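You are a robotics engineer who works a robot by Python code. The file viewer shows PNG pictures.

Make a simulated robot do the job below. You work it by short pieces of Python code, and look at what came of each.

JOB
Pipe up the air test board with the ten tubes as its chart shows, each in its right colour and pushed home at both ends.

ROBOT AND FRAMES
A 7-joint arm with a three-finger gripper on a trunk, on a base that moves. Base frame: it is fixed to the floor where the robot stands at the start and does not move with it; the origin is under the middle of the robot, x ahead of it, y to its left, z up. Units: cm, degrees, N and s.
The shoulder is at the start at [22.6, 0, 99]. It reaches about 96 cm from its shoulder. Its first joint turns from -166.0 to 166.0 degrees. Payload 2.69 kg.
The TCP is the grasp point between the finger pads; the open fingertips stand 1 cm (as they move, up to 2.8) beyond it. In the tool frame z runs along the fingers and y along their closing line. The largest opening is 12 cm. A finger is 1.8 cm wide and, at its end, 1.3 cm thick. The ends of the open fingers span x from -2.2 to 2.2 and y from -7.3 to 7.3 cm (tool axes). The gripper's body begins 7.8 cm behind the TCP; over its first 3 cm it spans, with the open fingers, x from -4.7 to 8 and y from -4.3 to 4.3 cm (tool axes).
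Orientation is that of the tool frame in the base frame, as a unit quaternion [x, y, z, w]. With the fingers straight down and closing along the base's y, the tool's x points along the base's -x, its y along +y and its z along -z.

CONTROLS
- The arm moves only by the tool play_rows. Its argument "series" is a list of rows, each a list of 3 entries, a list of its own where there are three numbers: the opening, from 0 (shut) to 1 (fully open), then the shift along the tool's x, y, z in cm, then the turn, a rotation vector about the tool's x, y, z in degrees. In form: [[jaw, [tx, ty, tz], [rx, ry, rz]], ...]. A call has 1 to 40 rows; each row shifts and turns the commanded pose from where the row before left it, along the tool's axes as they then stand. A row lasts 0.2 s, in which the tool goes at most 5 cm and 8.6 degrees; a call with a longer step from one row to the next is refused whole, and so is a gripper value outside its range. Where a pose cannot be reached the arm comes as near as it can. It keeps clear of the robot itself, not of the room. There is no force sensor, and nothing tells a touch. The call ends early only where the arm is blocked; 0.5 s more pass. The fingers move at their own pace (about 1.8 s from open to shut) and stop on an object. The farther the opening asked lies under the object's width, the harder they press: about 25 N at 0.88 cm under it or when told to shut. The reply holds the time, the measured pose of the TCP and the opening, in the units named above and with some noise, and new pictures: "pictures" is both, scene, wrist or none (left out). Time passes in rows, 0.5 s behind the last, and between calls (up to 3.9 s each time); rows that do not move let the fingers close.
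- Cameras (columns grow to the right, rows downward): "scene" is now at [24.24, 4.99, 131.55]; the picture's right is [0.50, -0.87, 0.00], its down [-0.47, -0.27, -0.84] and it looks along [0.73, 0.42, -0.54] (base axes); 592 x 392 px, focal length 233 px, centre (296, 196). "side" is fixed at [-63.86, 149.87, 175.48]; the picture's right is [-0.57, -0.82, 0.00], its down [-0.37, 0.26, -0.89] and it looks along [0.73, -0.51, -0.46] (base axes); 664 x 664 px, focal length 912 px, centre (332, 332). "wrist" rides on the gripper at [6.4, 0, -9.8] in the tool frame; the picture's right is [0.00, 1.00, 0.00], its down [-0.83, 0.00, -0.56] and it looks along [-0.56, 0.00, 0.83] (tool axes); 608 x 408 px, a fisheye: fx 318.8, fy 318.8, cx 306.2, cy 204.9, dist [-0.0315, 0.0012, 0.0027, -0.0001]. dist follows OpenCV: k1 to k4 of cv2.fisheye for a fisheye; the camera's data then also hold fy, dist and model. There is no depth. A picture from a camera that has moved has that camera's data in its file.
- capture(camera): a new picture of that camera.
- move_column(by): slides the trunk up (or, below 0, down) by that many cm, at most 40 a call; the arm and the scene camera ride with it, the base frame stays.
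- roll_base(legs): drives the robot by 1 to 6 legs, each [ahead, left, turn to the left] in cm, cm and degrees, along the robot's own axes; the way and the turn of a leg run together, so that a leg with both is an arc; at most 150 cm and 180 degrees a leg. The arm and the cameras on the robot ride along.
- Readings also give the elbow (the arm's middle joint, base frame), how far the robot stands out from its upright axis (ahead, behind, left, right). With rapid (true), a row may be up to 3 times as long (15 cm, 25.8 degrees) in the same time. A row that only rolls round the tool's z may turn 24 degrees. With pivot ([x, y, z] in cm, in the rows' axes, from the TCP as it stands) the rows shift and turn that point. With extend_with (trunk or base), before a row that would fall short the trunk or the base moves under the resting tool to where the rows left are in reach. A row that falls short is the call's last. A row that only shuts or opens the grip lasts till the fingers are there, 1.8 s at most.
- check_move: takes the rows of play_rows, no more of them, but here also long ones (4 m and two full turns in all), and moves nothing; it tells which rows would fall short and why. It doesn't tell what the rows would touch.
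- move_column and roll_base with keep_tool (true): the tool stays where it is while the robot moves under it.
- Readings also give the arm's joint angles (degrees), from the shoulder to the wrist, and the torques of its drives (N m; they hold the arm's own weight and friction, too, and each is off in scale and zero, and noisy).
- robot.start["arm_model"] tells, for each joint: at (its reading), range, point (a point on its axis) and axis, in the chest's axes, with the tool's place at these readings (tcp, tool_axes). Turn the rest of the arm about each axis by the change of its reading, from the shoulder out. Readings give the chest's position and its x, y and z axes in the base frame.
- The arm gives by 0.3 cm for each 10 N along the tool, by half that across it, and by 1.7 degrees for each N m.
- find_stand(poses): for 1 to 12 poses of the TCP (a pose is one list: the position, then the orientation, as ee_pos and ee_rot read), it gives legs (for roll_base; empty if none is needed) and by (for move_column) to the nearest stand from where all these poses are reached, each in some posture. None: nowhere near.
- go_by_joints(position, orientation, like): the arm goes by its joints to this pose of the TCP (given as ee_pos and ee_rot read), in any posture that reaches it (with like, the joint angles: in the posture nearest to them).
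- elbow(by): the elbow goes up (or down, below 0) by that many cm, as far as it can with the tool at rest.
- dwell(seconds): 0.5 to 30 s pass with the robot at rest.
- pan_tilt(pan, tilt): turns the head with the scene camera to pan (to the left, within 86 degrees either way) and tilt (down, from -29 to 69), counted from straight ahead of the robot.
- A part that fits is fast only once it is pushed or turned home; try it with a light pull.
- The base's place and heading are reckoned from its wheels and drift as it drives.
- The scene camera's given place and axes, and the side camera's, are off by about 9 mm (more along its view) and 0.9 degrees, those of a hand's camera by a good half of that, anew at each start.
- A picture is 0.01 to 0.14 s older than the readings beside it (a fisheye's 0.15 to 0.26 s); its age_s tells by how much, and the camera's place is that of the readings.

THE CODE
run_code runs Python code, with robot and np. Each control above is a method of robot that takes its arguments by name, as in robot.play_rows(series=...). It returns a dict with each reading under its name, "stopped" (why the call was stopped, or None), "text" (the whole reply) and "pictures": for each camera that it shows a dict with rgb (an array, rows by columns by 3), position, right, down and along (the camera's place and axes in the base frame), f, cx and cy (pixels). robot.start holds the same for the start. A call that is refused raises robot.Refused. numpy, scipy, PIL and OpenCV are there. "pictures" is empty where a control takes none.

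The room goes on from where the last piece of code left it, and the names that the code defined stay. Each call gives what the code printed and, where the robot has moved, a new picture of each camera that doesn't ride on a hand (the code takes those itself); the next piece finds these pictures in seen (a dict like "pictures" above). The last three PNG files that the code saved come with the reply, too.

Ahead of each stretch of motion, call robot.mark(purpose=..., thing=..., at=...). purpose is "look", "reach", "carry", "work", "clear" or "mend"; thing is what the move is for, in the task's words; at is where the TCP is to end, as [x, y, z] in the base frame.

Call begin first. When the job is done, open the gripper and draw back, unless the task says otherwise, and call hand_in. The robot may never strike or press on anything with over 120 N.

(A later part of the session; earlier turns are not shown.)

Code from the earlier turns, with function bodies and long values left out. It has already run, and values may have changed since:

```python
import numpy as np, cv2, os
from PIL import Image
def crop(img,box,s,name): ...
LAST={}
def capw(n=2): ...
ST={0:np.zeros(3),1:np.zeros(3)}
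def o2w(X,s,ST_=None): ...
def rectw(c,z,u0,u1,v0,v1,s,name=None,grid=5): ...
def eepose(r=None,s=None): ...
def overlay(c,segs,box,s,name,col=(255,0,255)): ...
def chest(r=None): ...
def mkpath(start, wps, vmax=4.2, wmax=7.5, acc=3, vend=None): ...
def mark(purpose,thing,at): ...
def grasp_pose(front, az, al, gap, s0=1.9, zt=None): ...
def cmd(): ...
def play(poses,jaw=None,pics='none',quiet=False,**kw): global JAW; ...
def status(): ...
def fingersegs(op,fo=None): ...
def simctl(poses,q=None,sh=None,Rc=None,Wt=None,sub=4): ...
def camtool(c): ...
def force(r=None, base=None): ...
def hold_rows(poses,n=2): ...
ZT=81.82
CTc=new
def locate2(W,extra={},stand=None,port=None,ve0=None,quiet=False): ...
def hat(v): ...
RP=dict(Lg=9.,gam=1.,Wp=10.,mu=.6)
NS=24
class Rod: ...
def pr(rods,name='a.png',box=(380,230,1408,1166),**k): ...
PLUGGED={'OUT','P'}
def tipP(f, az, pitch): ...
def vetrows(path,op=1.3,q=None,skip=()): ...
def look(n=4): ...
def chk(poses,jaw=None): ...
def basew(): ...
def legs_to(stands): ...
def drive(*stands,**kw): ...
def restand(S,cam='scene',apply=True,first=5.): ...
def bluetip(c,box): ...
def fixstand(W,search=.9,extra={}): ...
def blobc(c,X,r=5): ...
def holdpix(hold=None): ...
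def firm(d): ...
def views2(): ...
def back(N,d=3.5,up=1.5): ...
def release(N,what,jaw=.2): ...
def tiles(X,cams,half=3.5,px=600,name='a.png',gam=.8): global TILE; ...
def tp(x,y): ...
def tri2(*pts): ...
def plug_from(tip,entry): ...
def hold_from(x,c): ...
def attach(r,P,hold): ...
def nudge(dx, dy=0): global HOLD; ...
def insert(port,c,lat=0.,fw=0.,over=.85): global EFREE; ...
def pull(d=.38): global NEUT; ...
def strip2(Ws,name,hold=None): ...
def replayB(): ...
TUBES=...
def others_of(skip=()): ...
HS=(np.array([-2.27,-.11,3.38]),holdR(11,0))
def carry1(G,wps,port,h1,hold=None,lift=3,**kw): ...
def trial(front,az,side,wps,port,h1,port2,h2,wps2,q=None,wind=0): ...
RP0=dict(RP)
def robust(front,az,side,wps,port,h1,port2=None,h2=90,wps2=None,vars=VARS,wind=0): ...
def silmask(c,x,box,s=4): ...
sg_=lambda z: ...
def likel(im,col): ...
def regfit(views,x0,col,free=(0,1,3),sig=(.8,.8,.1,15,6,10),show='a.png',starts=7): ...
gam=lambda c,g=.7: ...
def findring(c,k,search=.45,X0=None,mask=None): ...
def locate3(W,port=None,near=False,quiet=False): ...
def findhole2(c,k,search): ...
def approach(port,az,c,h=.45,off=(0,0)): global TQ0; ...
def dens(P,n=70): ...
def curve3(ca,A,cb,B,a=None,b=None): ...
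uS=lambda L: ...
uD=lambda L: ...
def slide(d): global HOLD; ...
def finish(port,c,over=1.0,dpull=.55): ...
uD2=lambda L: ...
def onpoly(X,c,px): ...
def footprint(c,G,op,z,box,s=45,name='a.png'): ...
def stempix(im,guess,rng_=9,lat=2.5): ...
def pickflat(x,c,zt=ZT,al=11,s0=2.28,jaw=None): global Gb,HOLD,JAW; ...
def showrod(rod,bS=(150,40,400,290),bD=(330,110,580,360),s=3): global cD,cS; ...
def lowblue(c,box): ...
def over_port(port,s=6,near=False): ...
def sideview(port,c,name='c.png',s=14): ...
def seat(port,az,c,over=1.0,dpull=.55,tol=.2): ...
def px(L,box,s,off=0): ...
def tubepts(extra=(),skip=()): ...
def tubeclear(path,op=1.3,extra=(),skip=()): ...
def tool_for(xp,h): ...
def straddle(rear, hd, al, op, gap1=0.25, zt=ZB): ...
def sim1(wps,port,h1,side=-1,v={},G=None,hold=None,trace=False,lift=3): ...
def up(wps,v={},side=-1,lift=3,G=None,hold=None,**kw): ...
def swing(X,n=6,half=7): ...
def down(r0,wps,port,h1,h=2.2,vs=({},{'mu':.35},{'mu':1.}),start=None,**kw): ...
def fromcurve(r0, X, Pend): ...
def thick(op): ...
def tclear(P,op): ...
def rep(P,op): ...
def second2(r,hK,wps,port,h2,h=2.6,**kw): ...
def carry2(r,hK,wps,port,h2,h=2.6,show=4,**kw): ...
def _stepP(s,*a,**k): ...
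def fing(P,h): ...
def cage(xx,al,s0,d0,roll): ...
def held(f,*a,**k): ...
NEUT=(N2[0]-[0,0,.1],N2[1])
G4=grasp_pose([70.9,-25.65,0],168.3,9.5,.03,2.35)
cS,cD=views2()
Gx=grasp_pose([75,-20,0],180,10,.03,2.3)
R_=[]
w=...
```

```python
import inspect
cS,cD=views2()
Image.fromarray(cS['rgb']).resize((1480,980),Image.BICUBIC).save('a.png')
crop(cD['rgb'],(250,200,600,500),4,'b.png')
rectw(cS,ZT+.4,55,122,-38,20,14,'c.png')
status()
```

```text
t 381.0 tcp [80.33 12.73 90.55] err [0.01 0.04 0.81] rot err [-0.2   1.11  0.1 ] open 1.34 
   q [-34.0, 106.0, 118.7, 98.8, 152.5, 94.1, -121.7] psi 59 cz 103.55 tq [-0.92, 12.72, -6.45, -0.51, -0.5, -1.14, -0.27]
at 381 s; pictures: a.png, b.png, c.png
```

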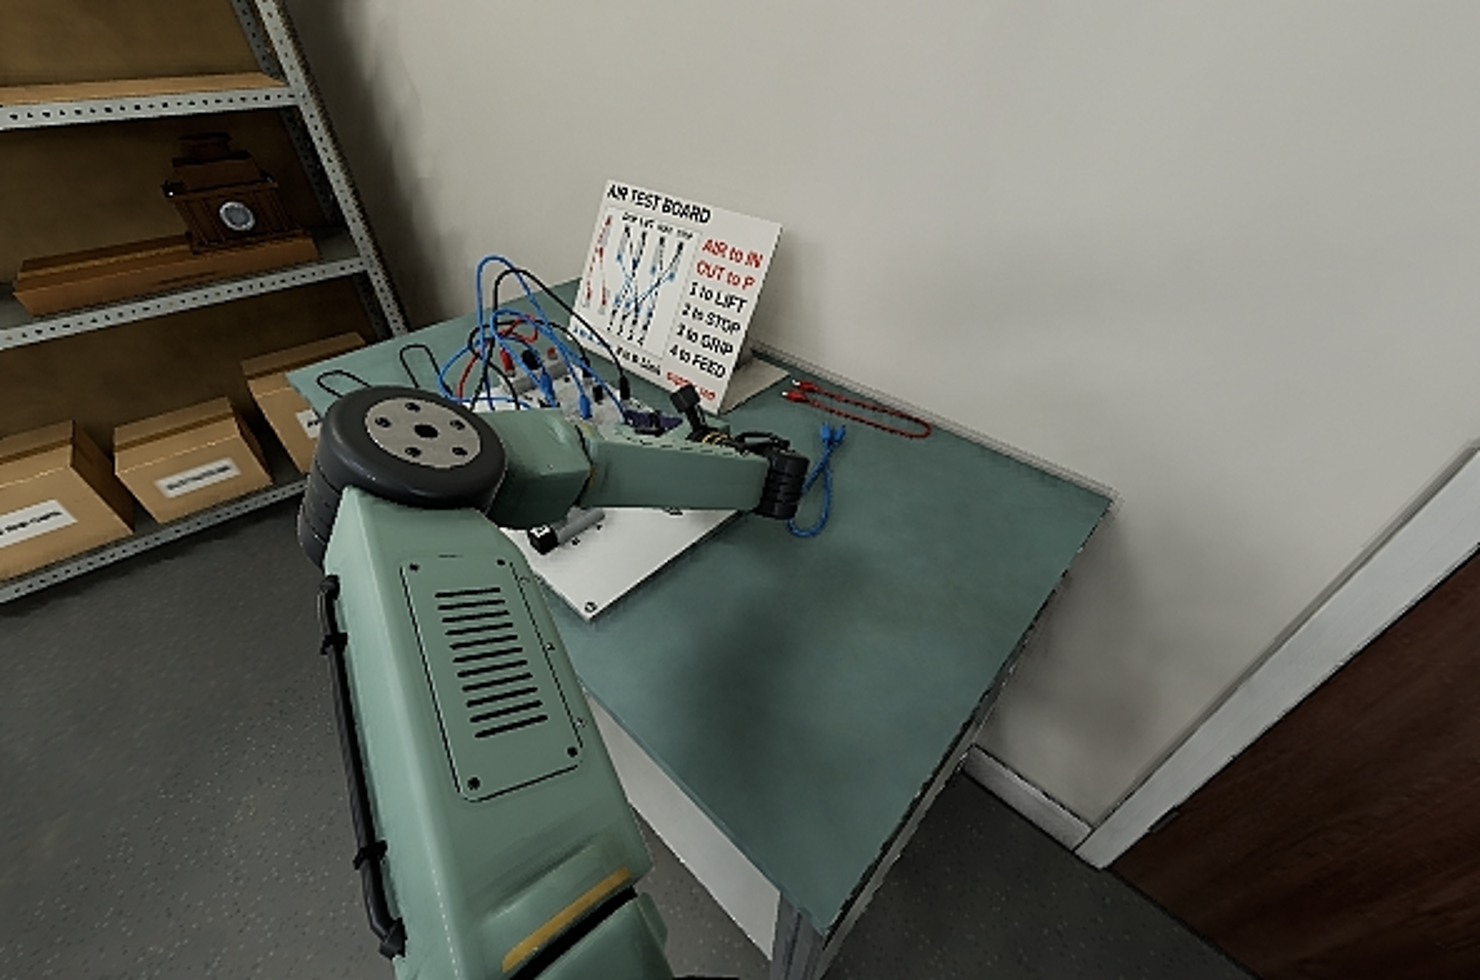

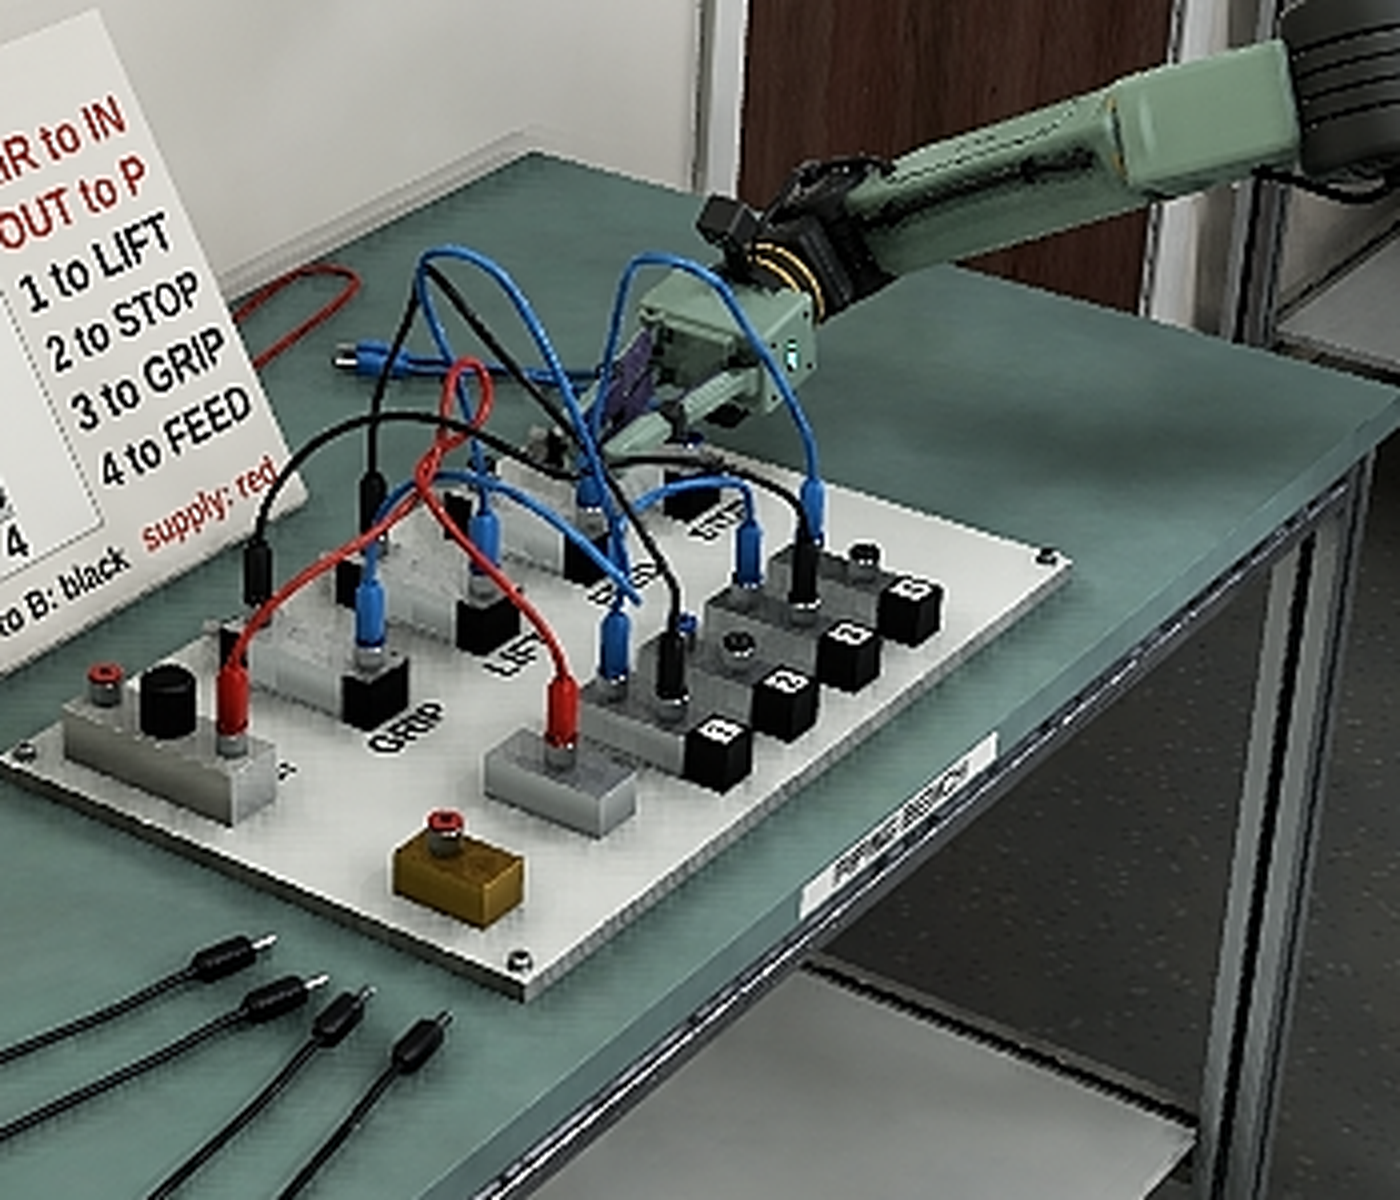

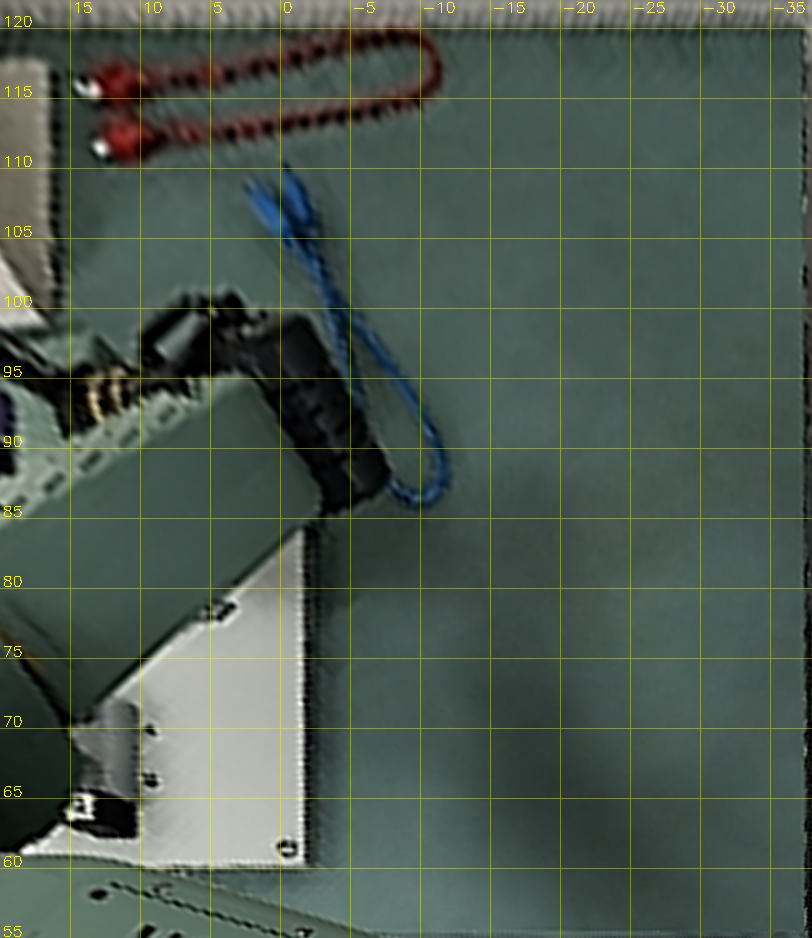

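```python
N=NEUT
apx=np.array([86.1,-9.4,ZT+.05])
p1=mkpath(N,[back(N),tipP([81,3,97],80,25),tipP([84,-8,97],20,70),tipP(apx+[0,0,6.5],-65,90)],wmax=7.8)
o=vetrows(p1,op=2.4); tubeclear(p1,2.4)
print([np.round(x[0]).astype(int).tolist() for x in o[::4]])
A=tipP(apx,-65,90)
p2=mkpath(A,[tipP([85,-11,90],-62,90),tipP([84,-18,106],-20,90),tipP([86,-21,106],70,90),tipP([92,-21,97],90,90),tipP([97,-21,ZT+.4],90,90)],wmax=7.8)
o1=simctl(mkpath(p1[-1],[A]),o[-1][0])
o2=vetrows(p2,op=.3,q=o1[-1][0]); print([np.round(x[0]).astype(int).tolist() for x in o2[::4]])
print(robot.start['arm_model'] if 0 else '')
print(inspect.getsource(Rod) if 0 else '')
```

```text
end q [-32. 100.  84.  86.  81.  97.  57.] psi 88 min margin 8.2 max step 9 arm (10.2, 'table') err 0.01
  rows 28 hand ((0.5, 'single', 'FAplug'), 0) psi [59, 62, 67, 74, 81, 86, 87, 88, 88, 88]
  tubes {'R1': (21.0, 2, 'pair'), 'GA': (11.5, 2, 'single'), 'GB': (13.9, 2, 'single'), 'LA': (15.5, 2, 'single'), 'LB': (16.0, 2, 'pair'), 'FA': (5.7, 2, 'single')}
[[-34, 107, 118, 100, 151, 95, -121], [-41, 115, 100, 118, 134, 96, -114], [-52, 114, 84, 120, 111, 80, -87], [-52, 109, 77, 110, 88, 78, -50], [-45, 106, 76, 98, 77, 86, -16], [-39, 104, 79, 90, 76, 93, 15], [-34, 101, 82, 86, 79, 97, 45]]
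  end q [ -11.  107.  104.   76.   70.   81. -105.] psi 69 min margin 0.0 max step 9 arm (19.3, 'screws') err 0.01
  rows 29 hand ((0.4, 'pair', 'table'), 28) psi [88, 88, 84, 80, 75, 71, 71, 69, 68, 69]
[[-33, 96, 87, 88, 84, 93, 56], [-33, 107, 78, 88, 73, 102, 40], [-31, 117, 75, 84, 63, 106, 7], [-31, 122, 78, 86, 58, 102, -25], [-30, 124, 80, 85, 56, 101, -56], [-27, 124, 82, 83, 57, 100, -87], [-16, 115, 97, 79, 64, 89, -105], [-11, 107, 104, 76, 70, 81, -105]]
at 381 s; pictures: none, as the robot has not moved
```

```python
print(RP0)
print(chk([N]+p1))
release(N,'blue tube end in FEED A',.19)
mark('reach','last blue tube, its loop',A[0]); play(hold_rows(p1),.2)
W,c=look(3); c,o=locate2(W) if 0 else (c,None)
Image.fromarray(W['rgb']).save('a.png')
footprint(c,A,2.4,ZT+.25,(80,96,-17,-2),45,'b.png')
```

```text
{'Lg': 11.3, 'gam': 1.0, 'Wp': 32.0, 'mu': 0.08, 'mut': 0.06, 'ke': array([2.  , 0.08]), 'ky': 0.17, 'H': 1.0, 'ko': 2500}
every row is in reach
t 388.0 tcp [85.96 -9.27 91.58] err [-0.08  0.19  0.06] rot err [0.15 0.06 0.25] open 2.39 
   q [-32.1, 98.5, 81.9, 85.6, 82.1, 98.6, 57.1] psi 90 cz 103.38 tq [-0.25, 18.16, -11.37, -0.09, 0.0, -0.09, -0.06]
at 388 s; pictures: scene, side, a.png, b.png
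```

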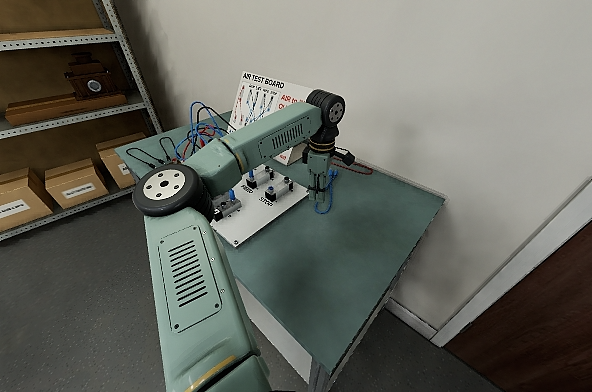

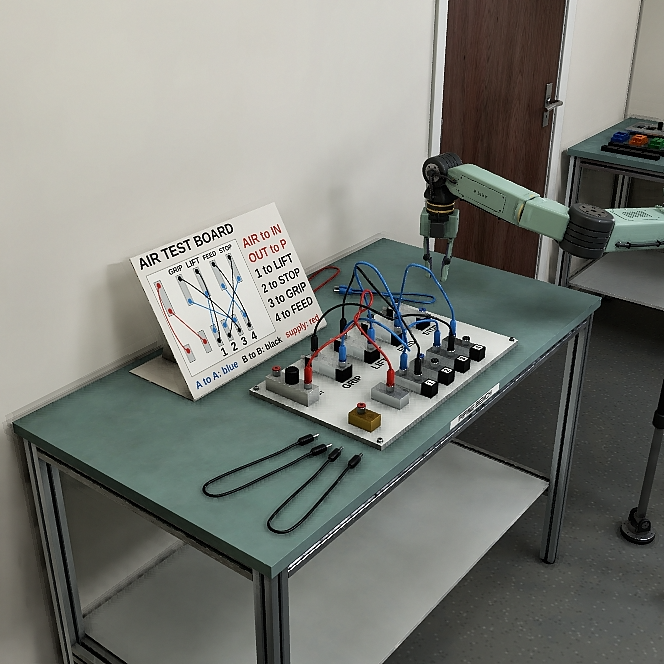

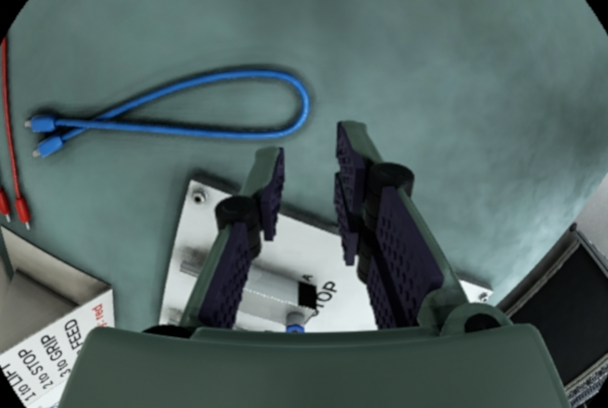

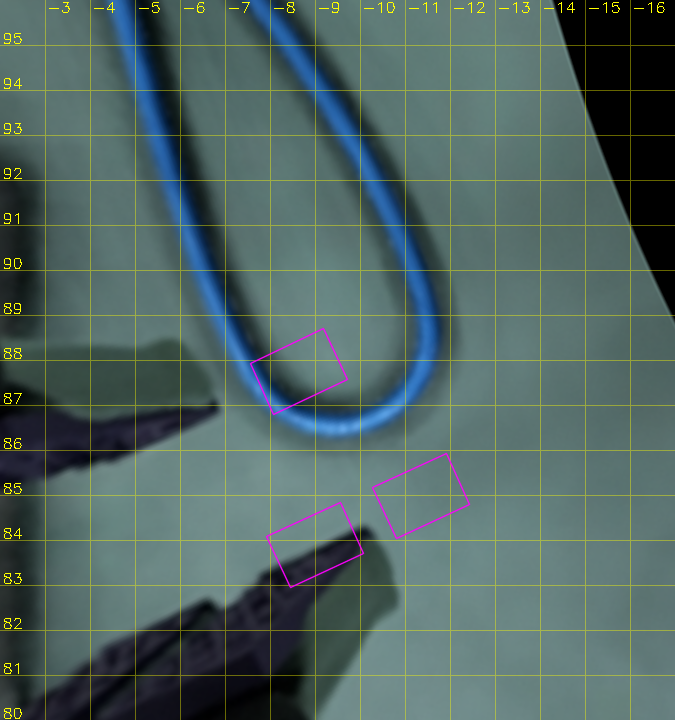

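```python
A=tipP([86.7,-10.1,ZT+.07],-67,90)
print('camtool',camtool(c)[0],'ee',eepose()[0],'cmd',cmd()[0])
footprint(c,A,2.4,ZT+.25,(80,96,-17,-2),45,'b.png')
rectw(c,ZT+.3,82,114,-16,8,25,'a.png',2)
```

```text
camtool [85.98 -9.44 91.44] ee [85.96 -9.27 91.58] cmd [86.04 -9.46 91.52]
at 388 s; pictures: b.png, a.png
```

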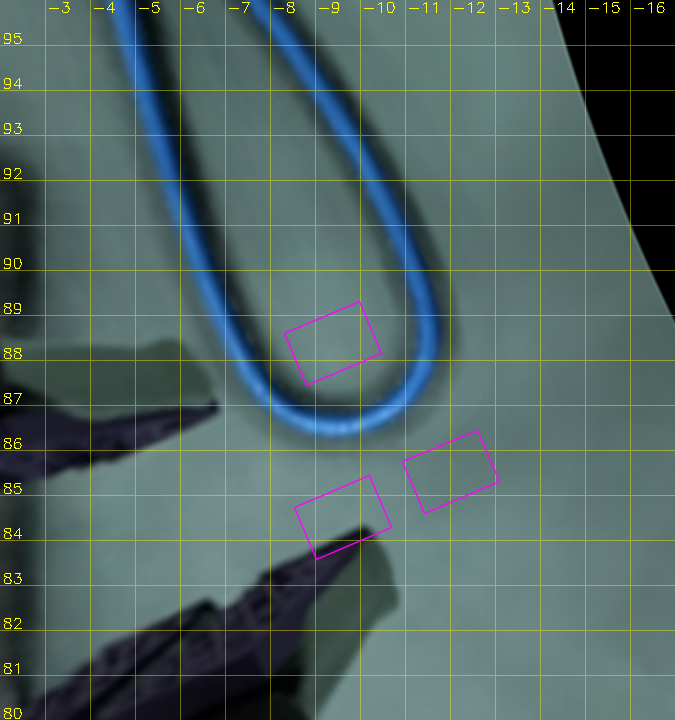

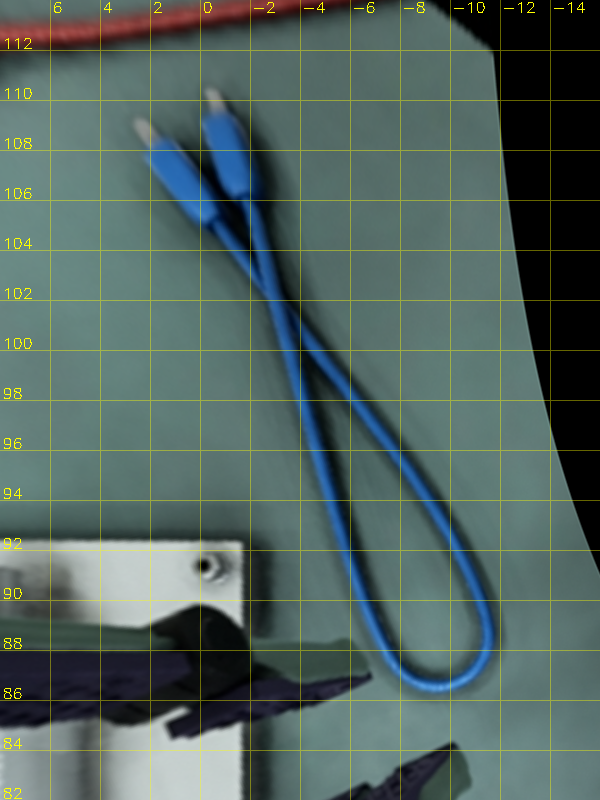

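```python
A=tipP([86.75,-10.15,ZT+.07],-67,90)
mark('reach','last blue tube, its loop',A[0])
play(hold_rows(mkpath(cmd(),[(A[0]+[0,0,3],A[1]),A],vmax=2.6,vend=7),1),.2,quiet=True)
play([A],[0])
W,c=look(3); Image.fromarray(W['rgb']).resize((1216,816),Image.BICUBIC).save('a.png')
```

```text
t 390.7 tcp [ 86.63 -10.17  85.08] err [-0.06  0.04  0.04] rot err [-0.05 -0.1   0.04] open 0.0 
   q [-31.7, 93.9, 86.3, 87.6, 86.2, 93.8, 57.3] psi 90 cz 103.38 tq [-0.52, 19.11, -11.16, -0.01, 0.02, -0.07, -0.19]
at 391 s; pictures: scene, side, a.png
```

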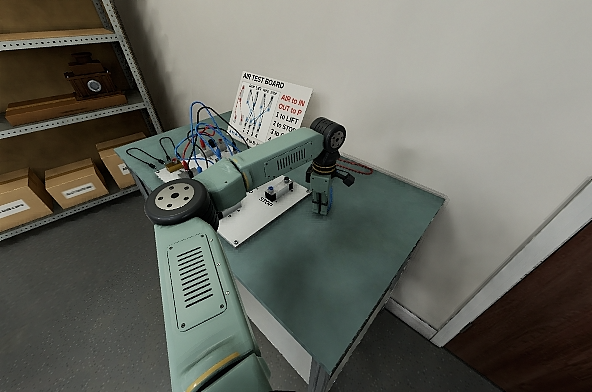

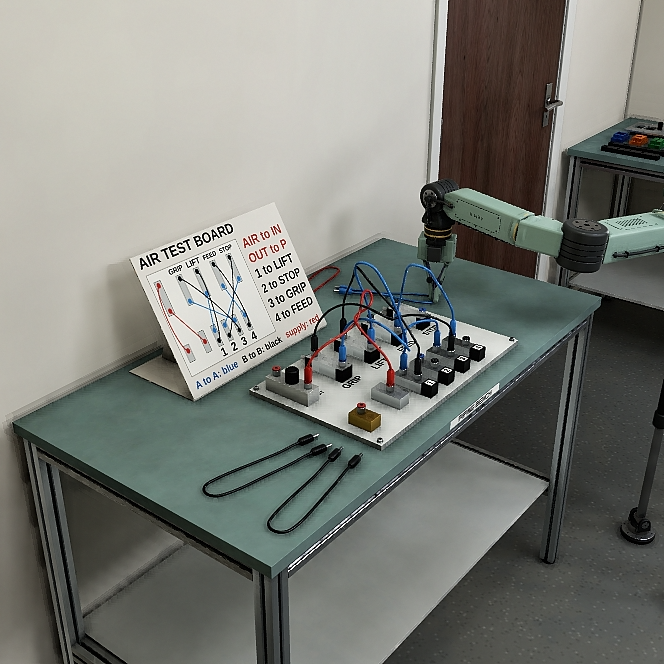

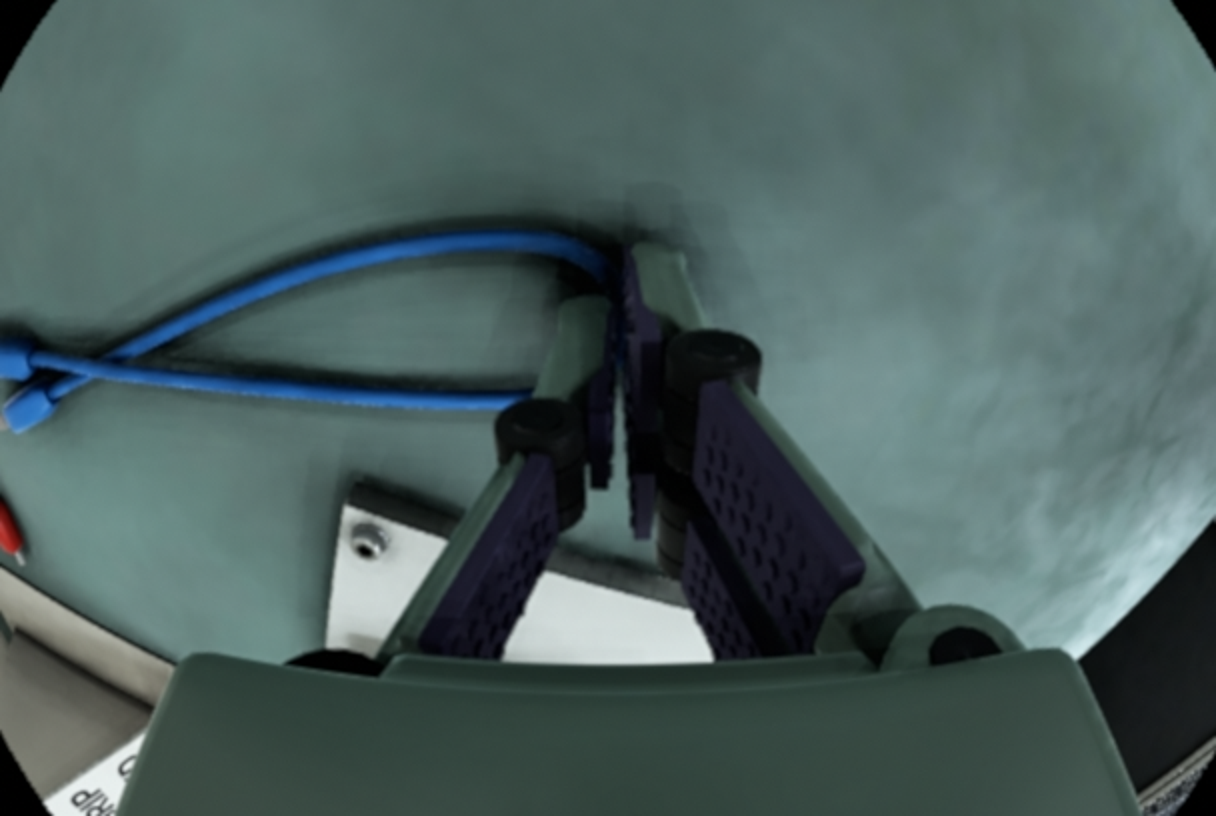

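```python
p=mkpath(cmd(),[tipP([86.5,-10.5,85],-67,90),tipP([86,-15,95],-55,90),tipP([86,-20,102],-20,90)],vmax=3.5,vend=6)
o=vetrows(p,op=.3)
mark('carry','last blue tube, to lay it within reach',tipP([97,-21,ZT+.4],90,90)[0])
play(hold_rows(p,1),0)
W,c=look(2); cS,cD=views2()
Image.fromarray(W['rgb']).save('a.png'); tiles(np.array([90,-15,93.]),[cS,cD],17,600,'b.png')
```

```text
end q [-27. 113.  76.  87.  67. 104.   0.] psi 83 min margin 10.3 max step 9 arm (18.6, 'screws') err 0.01
  rows 13 hand ((0.76, 'pair', 'table'), 0) psi [90, 90, 90, 90, 89, 88, 87, 86, 85, 84, 84, 83, 83]
t 394.2 tcp [ 85.91 -20.05 105.14] err [-0.09  0.03 -0.01] rot err [ 0.23 -0.    0.41] open 0.0 
   q [-27.7, 115.2, 77.4, 87.4, 65.0, 102.6, 1.6] psi 80 cz 103.43 tq [-0.81, 15.51, -10.1, -1.83, 0.17, -0.05, -0.27]
at 394 s; pictures: scene, side, a.png, b.png
```

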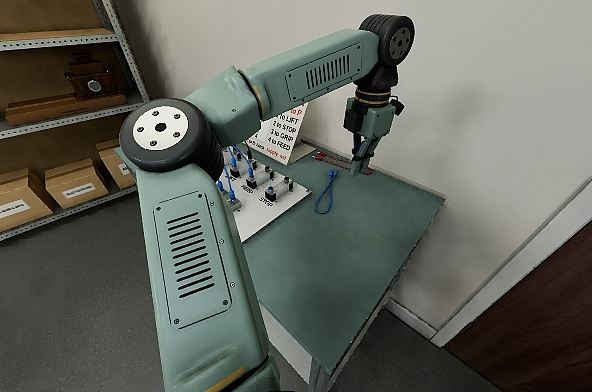

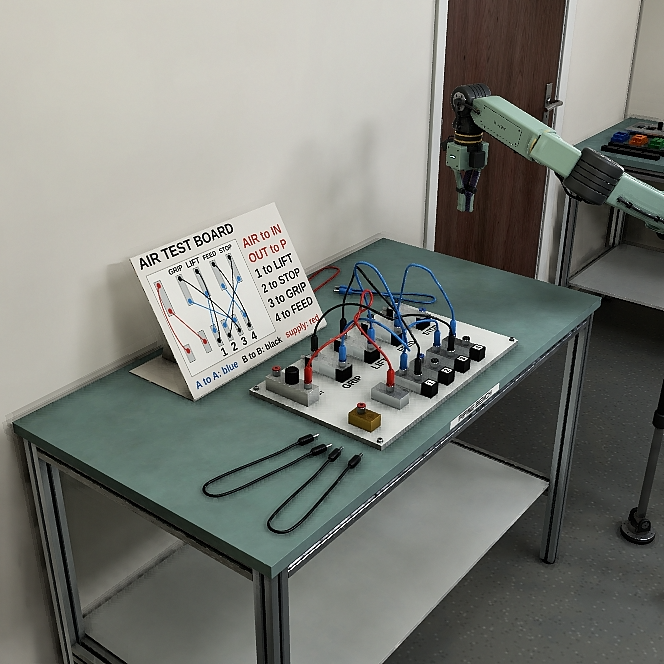

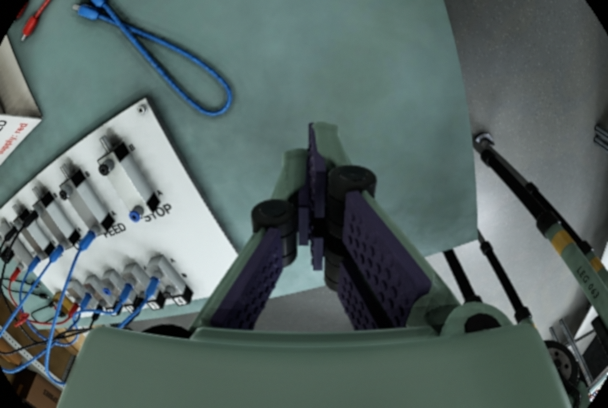

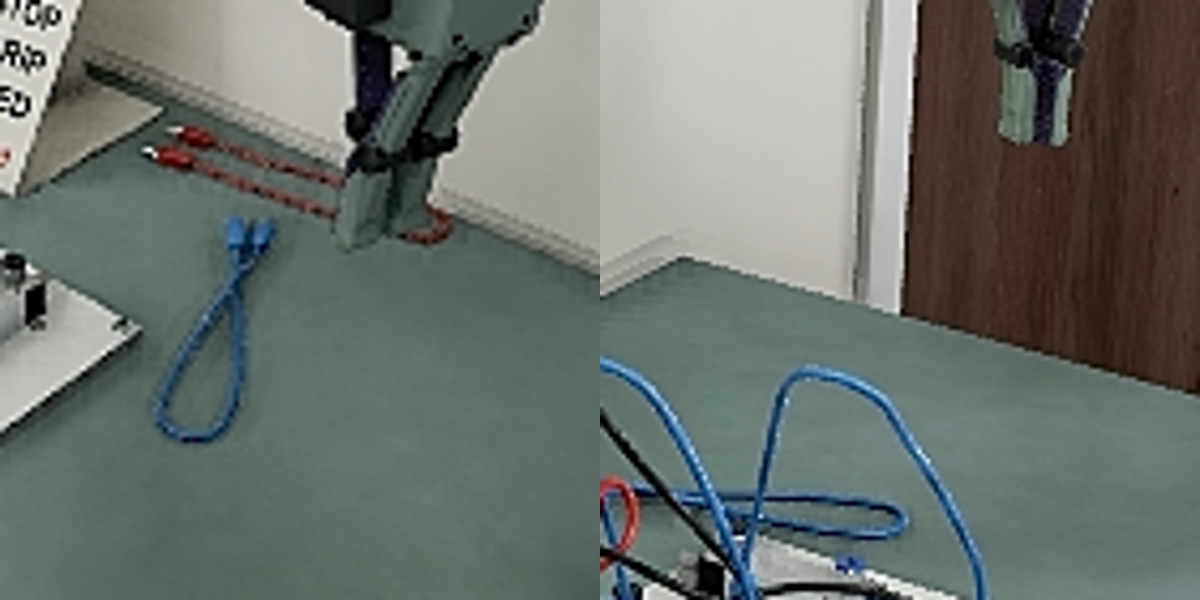

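```python
A=tipP([86.75,-10.15,ZT+.07],-67,90)
footprint(c,A,2.4,ZT+.25,(80,96,-17,-2),45,'b.png')
mark('mend','last blue tube, its loop',A[0])
play(hold_rows(mkpath(cmd(),[tipP([86.6,-11,90],-62,90),tipP([86.75,-10.15,ZT+2.5],-67,90)],vmax=4,vend=5),1),.2)
W,c=look(3); Image.fromarray(W['rgb']).save('a.png'); print('camtool',camtool(c)[0],'ee',W['eem'][0] if 0 else eepose()[0],'cmd',cmd()[0]); tq0=W['tq']; print(tq0)
footprint(c,A,2.4,ZT+.25,(80,96,-17,-2),45,'b.png')
```

```text
t 396.8 tcp [ 86.76 -10.28  87.4 ] err [ 0.07 -0.08 -0.07] rot err [ 0.06 -0.15  0.14] open 2.4 
   q [-31.5, 97.3, 86.5, 87.2, 83.1, 93.8, 57.5] psi 87 cz 103.43 tq [-0.77, 18.46, -10.5, 0.41, 0.1, -0.02, -0.22]
camtool [ 86.7  -10.34  87.42] ee [ 86.76 -10.28  87.4 ] cmd [ 86.69 -10.21  87.47]
Traceback (most recent call last):
  File "code285", line 5, in <module>
    W,c=look(3); Image.fromarray(W['rgb']).save('a.png'); print('camtool',camtool(c)[0],'ee',W['eem'][0] if 0 else eepose()[0],'cmd',cmd()[0]); tq0=W['tq']; print(tq0)
                                                                                                                                                    ~^^^^^^
KeyError: 'tq'
at 397 s; pictures: scene, side, b.png, a.png
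```

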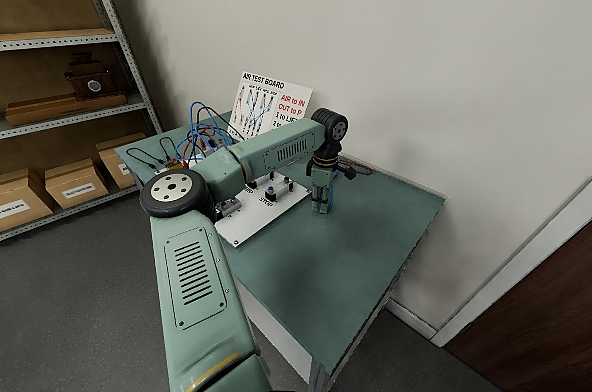

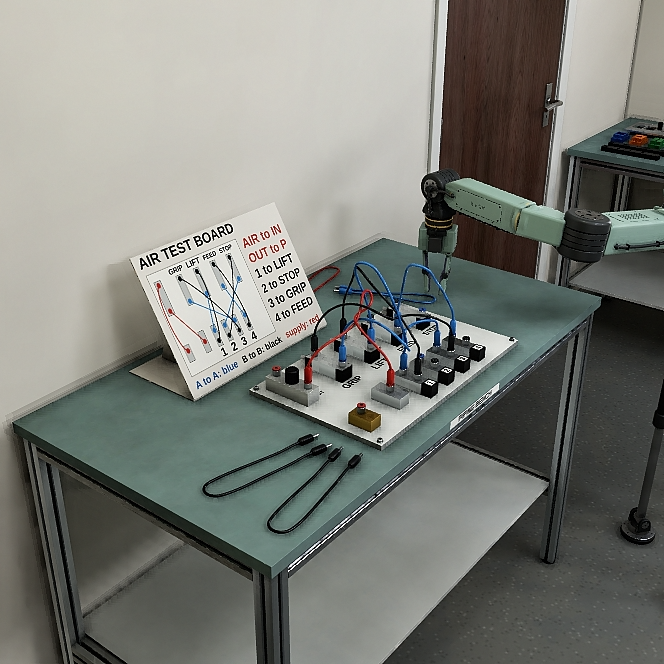

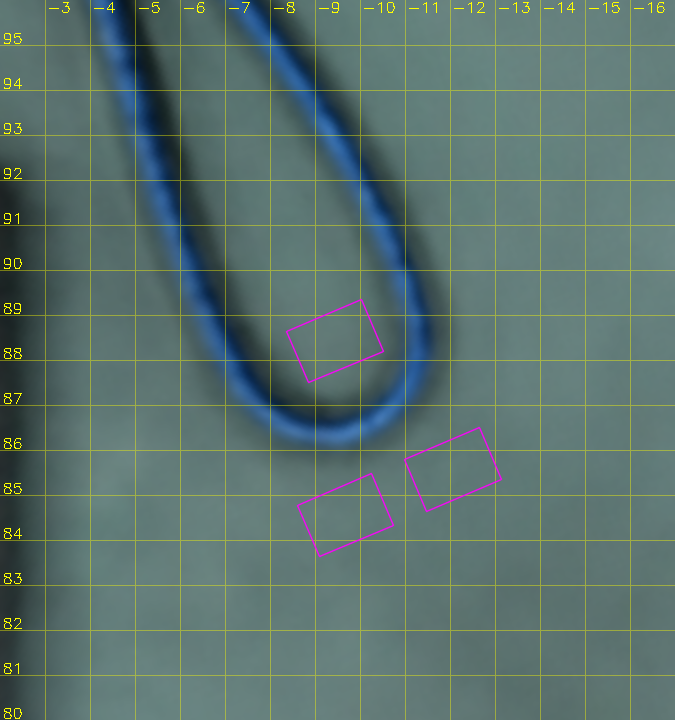

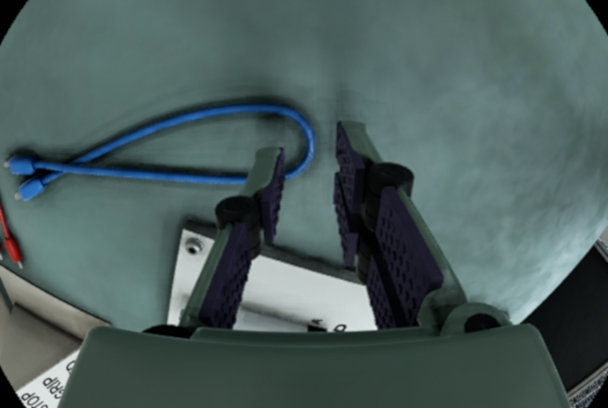

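```python
footprint(c,A,2.4,ZT+.25,(80,96,-17,-2),45,'b.png')
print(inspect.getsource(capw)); print(CTc)
overlay(gam(c),[s@camtool(c)[1].T+camtool(c)[0] for s in fingersegs(2.4)],(230,90,400,270),6,'a.png')
tqs=[robot.capture(camera='wrist')['joint torques'] for i in range(4)]; tq0=np.mean(tqs,0); print(tq0)
```

```text
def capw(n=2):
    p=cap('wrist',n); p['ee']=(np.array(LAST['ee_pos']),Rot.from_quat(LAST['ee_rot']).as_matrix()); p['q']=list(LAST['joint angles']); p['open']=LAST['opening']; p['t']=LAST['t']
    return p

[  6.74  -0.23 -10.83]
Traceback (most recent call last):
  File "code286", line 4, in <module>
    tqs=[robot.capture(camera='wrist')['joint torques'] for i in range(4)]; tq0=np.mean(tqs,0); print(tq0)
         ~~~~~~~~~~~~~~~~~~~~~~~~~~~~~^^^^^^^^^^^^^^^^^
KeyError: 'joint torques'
at 397 s; pictures: b.png, a.png
```

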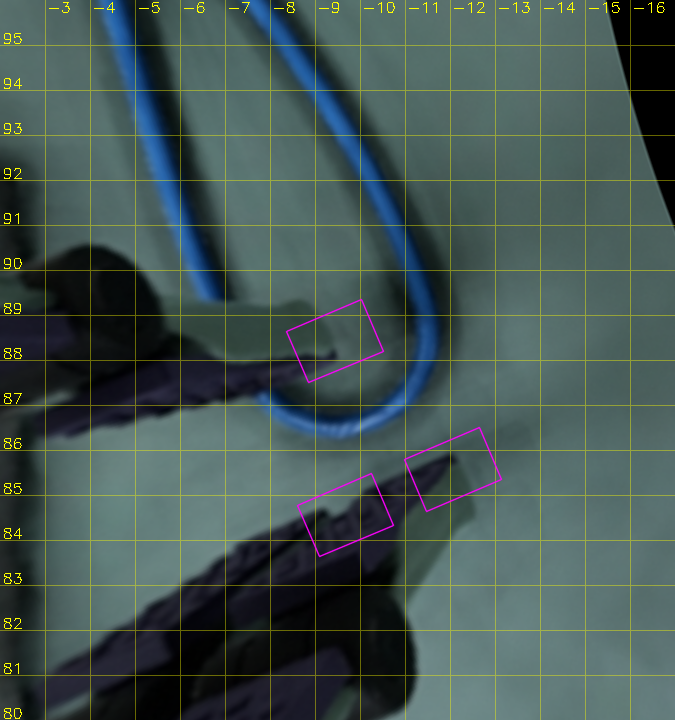

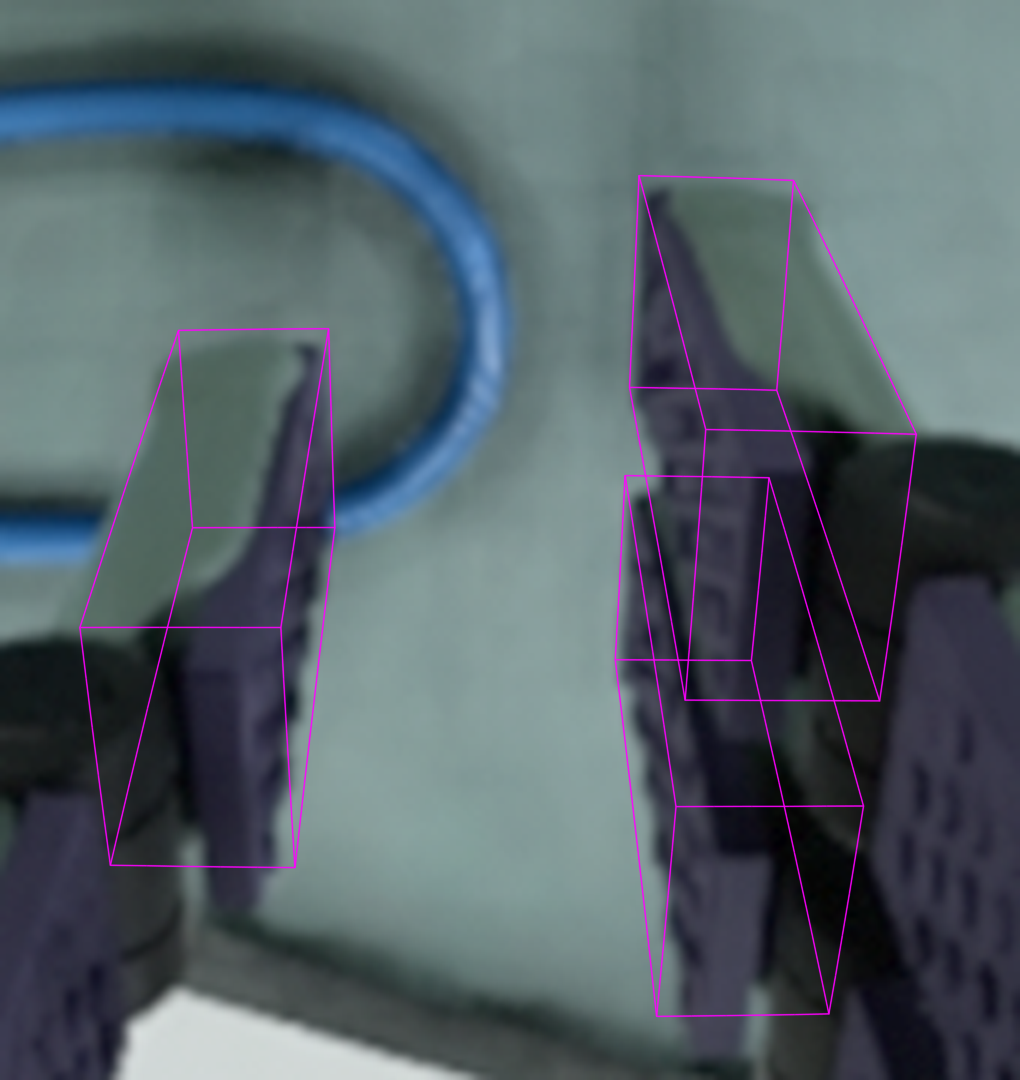

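```python
tq0=np.array(LAST['joint torques'])
A=tipP([86.7,-10.1,ZT-.28],-67,90)
play(hold_rows(mkpath(cmd(),[A],vmax=2,vend=7),1),.2); print('force',force(base=tq0))
play([A],[0]); print('force',force(base=tq0))
W,c=look(3); Image.fromarray(W['rgb']).resize((1216,816),Image.BICUBIC).save('a.png')
```

```text
t 398.3 tcp [ 86.59 -10.06  84.86] err [-0.05  0.1   0.17] rot err [ 0.06 -0.15  0.14] open 2.4 
   q [-31.9, 95.4, 88.3, 87.9, 84.8, 91.8, 57.4] psi 87 cz 103.23 tq [0.16, 16.33, -9.24, 0.15, 0.12, -0.06, -0.13]
force [-0.45  0.44  4.14]
t 399.6 tcp [ 86.55 -10.22  84.8 ] err [-0.09 -0.06  0.11] rot err [ 0.21 -0.09  0.14] open 0.47 
   q [-32.0, 95.3, 88.4, 88.0, 85.0, 91.6, 57.3] psi 87 cz 103.23 tq [-1.17, 16.31, -9.0, 0.33, -0.22, 0.16, -0.07]
force [ 1.02 -0.27  3.93]
at 400 s; pictures: scene, side, a.png
```

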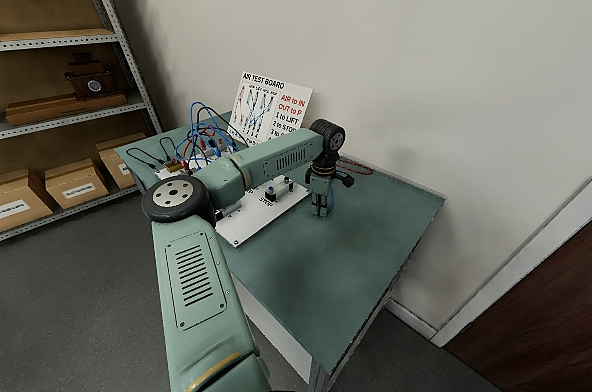

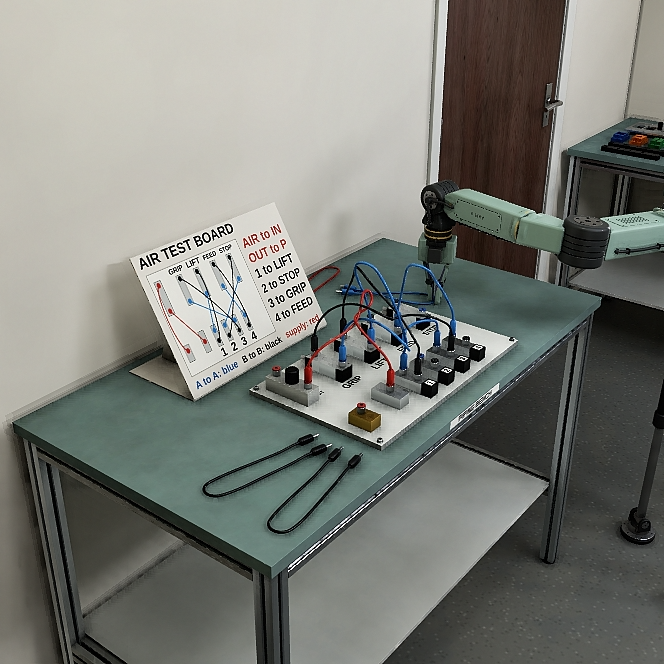

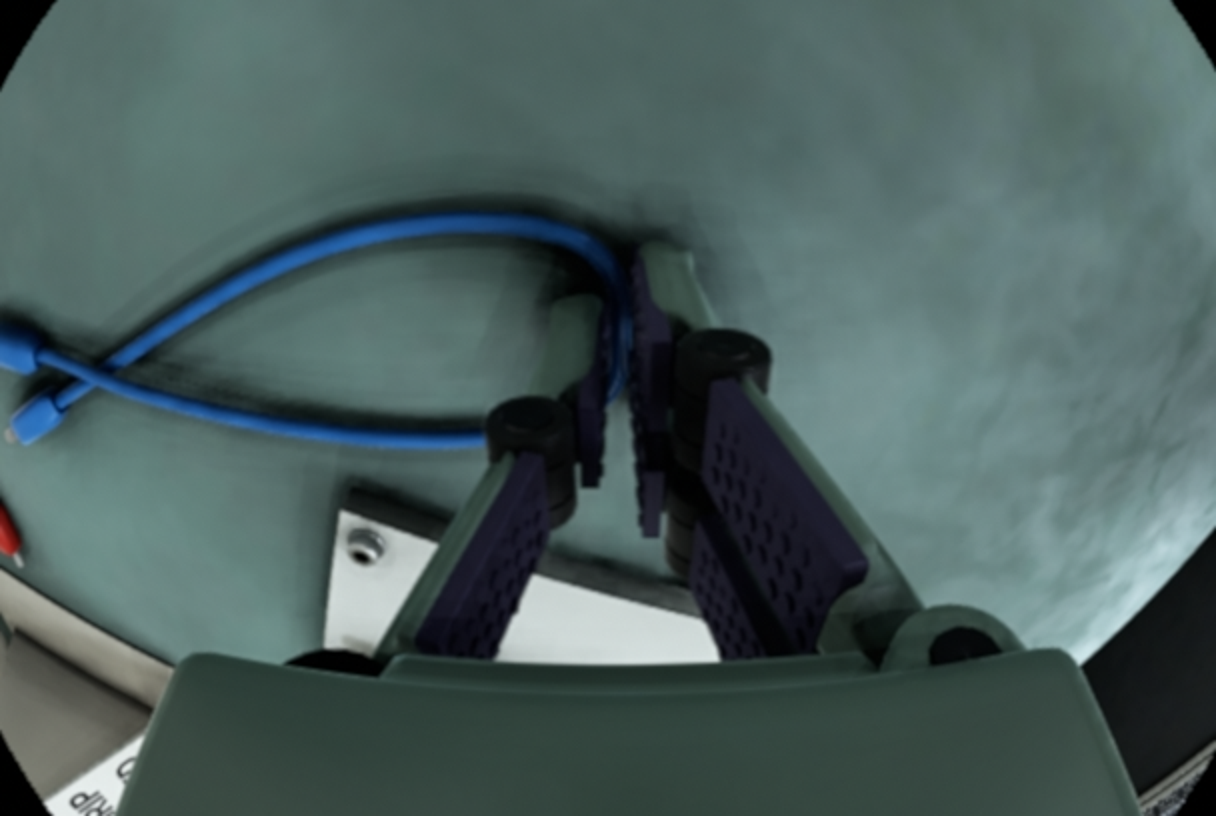

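```python
p=mkpath(cmd(),[tipP([86.5,-10.5,85],-67,90),tipP([86,-15,95],-55,90),tipP([86,-20,102],-20,90)],vmax=3.3,vend=6)
mark('carry','last blue tube, to lay it within reach',tipP([97,-21,ZT+.4],90,90)[0])
play(hold_rows(p,1),0)
W,c=look(1); cS,cD=views2()
Image.fromarray(W['rgb']).save('a.png'); tiles(np.array([90,-15,93.]),[cS,cD],17,600,'b.png')
```

```text
t 403.9 tcp [ 86.05 -20.09 105.02] err [ 0.05 -0.   -0.13] rot err [-0.   -0.23  0.29] open 0.45 
   q [-27.5, 115.5, 77.4, 87.0, 64.7, 102.9, 1.6] psi 80 cz 103.11 tq [-0.88, 15.98, -10.02, -2.48, 0.11, -0.07, -0.16]
at 404 s; pictures: scene, side, a.png, b.png
```

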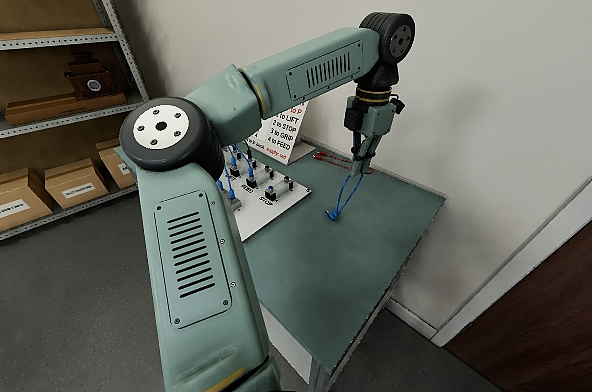

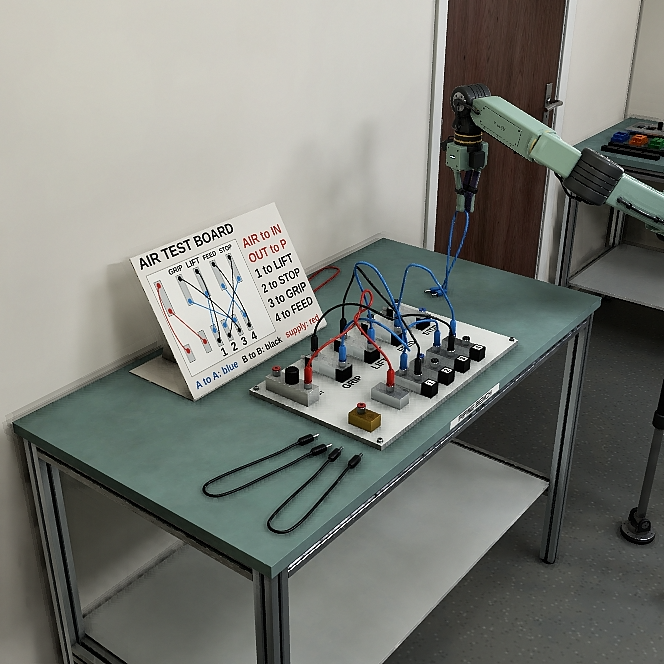

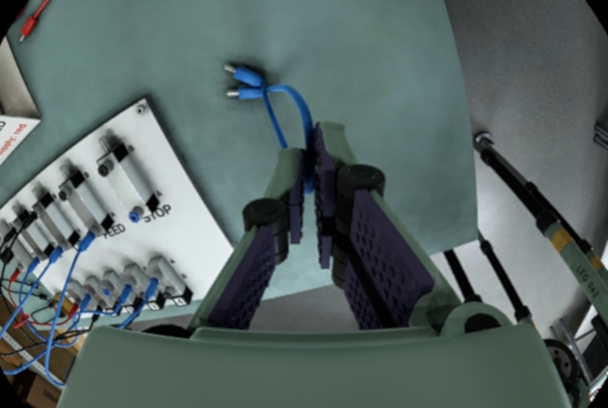

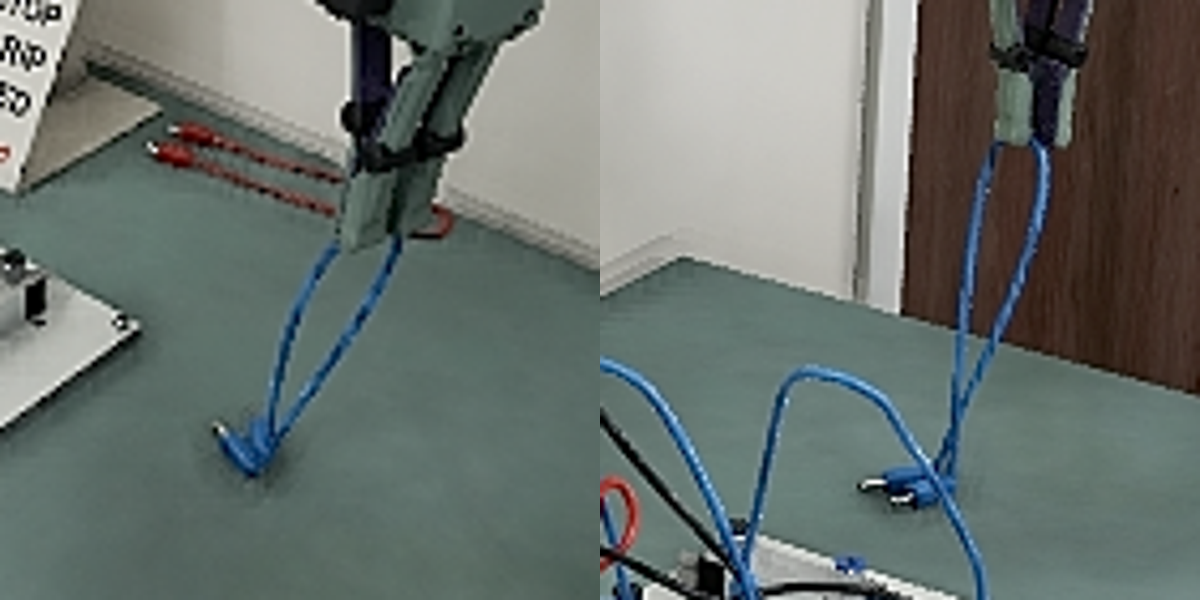

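```python
p=mkpath(cmd(),[tipP([85,-21,106],-35,90),tipP([83,-22,108],-50,84)],vmax=2.5,vend=6)
o=vetrows(p,op=.3); print([np.round(x[0]).astype(int).tolist() for x in o[::2]])
p=mkpath(cmd(),[tipP([87,-20,108],-50,90)],vmax=2.5,vend=6)
o=vetrows(p,op=.3); print([np.round(x[0]).astype(int).tolist() for x in o[::2]]); print(chk(p))
```

```text
end q [-32. 114.  65.  89.  61. 108.  27.] psi 89 min margin 6.6 max step 6 arm (21.8, 'table') err 0.00
  rows 9 hand ((20.59, 'pair', 'table'), 0) psi [80, 81, 82, 83, 85, 86, 88, 89, 89]
[[-28, 116, 77, 87, 64, 103, 2], [-27, 117, 74, 85, 64, 106, 11], [-28, 116, 70, 86, 63, 108, 21], [-31, 115, 66, 88, 62, 108, 26], [-32, 114, 65, 89, 61, 108, 27]]
  end q [-23. 117.  73.  77.  66. 111.  33.] psi 85 min margin 3.8 max step 6 arm (21.7, 'table') err 0.00
  rows 9 hand ((20.42, 'pair', 'table'), 0) psi [80, 81, 82, 83, 84, 84, 85, 85, 85]
[[-27, 115, 77, 87, 65, 103, 3], [-26, 116, 76, 84, 65, 106, 12], [-24, 116, 74, 80, 65, 109, 23], [-23, 117, 73, 78, 66, 111, 31], [-23, 117, 73, 77, 66, 111, 33]]
every row is in reach
at 404 s; pictures: scene, side
```

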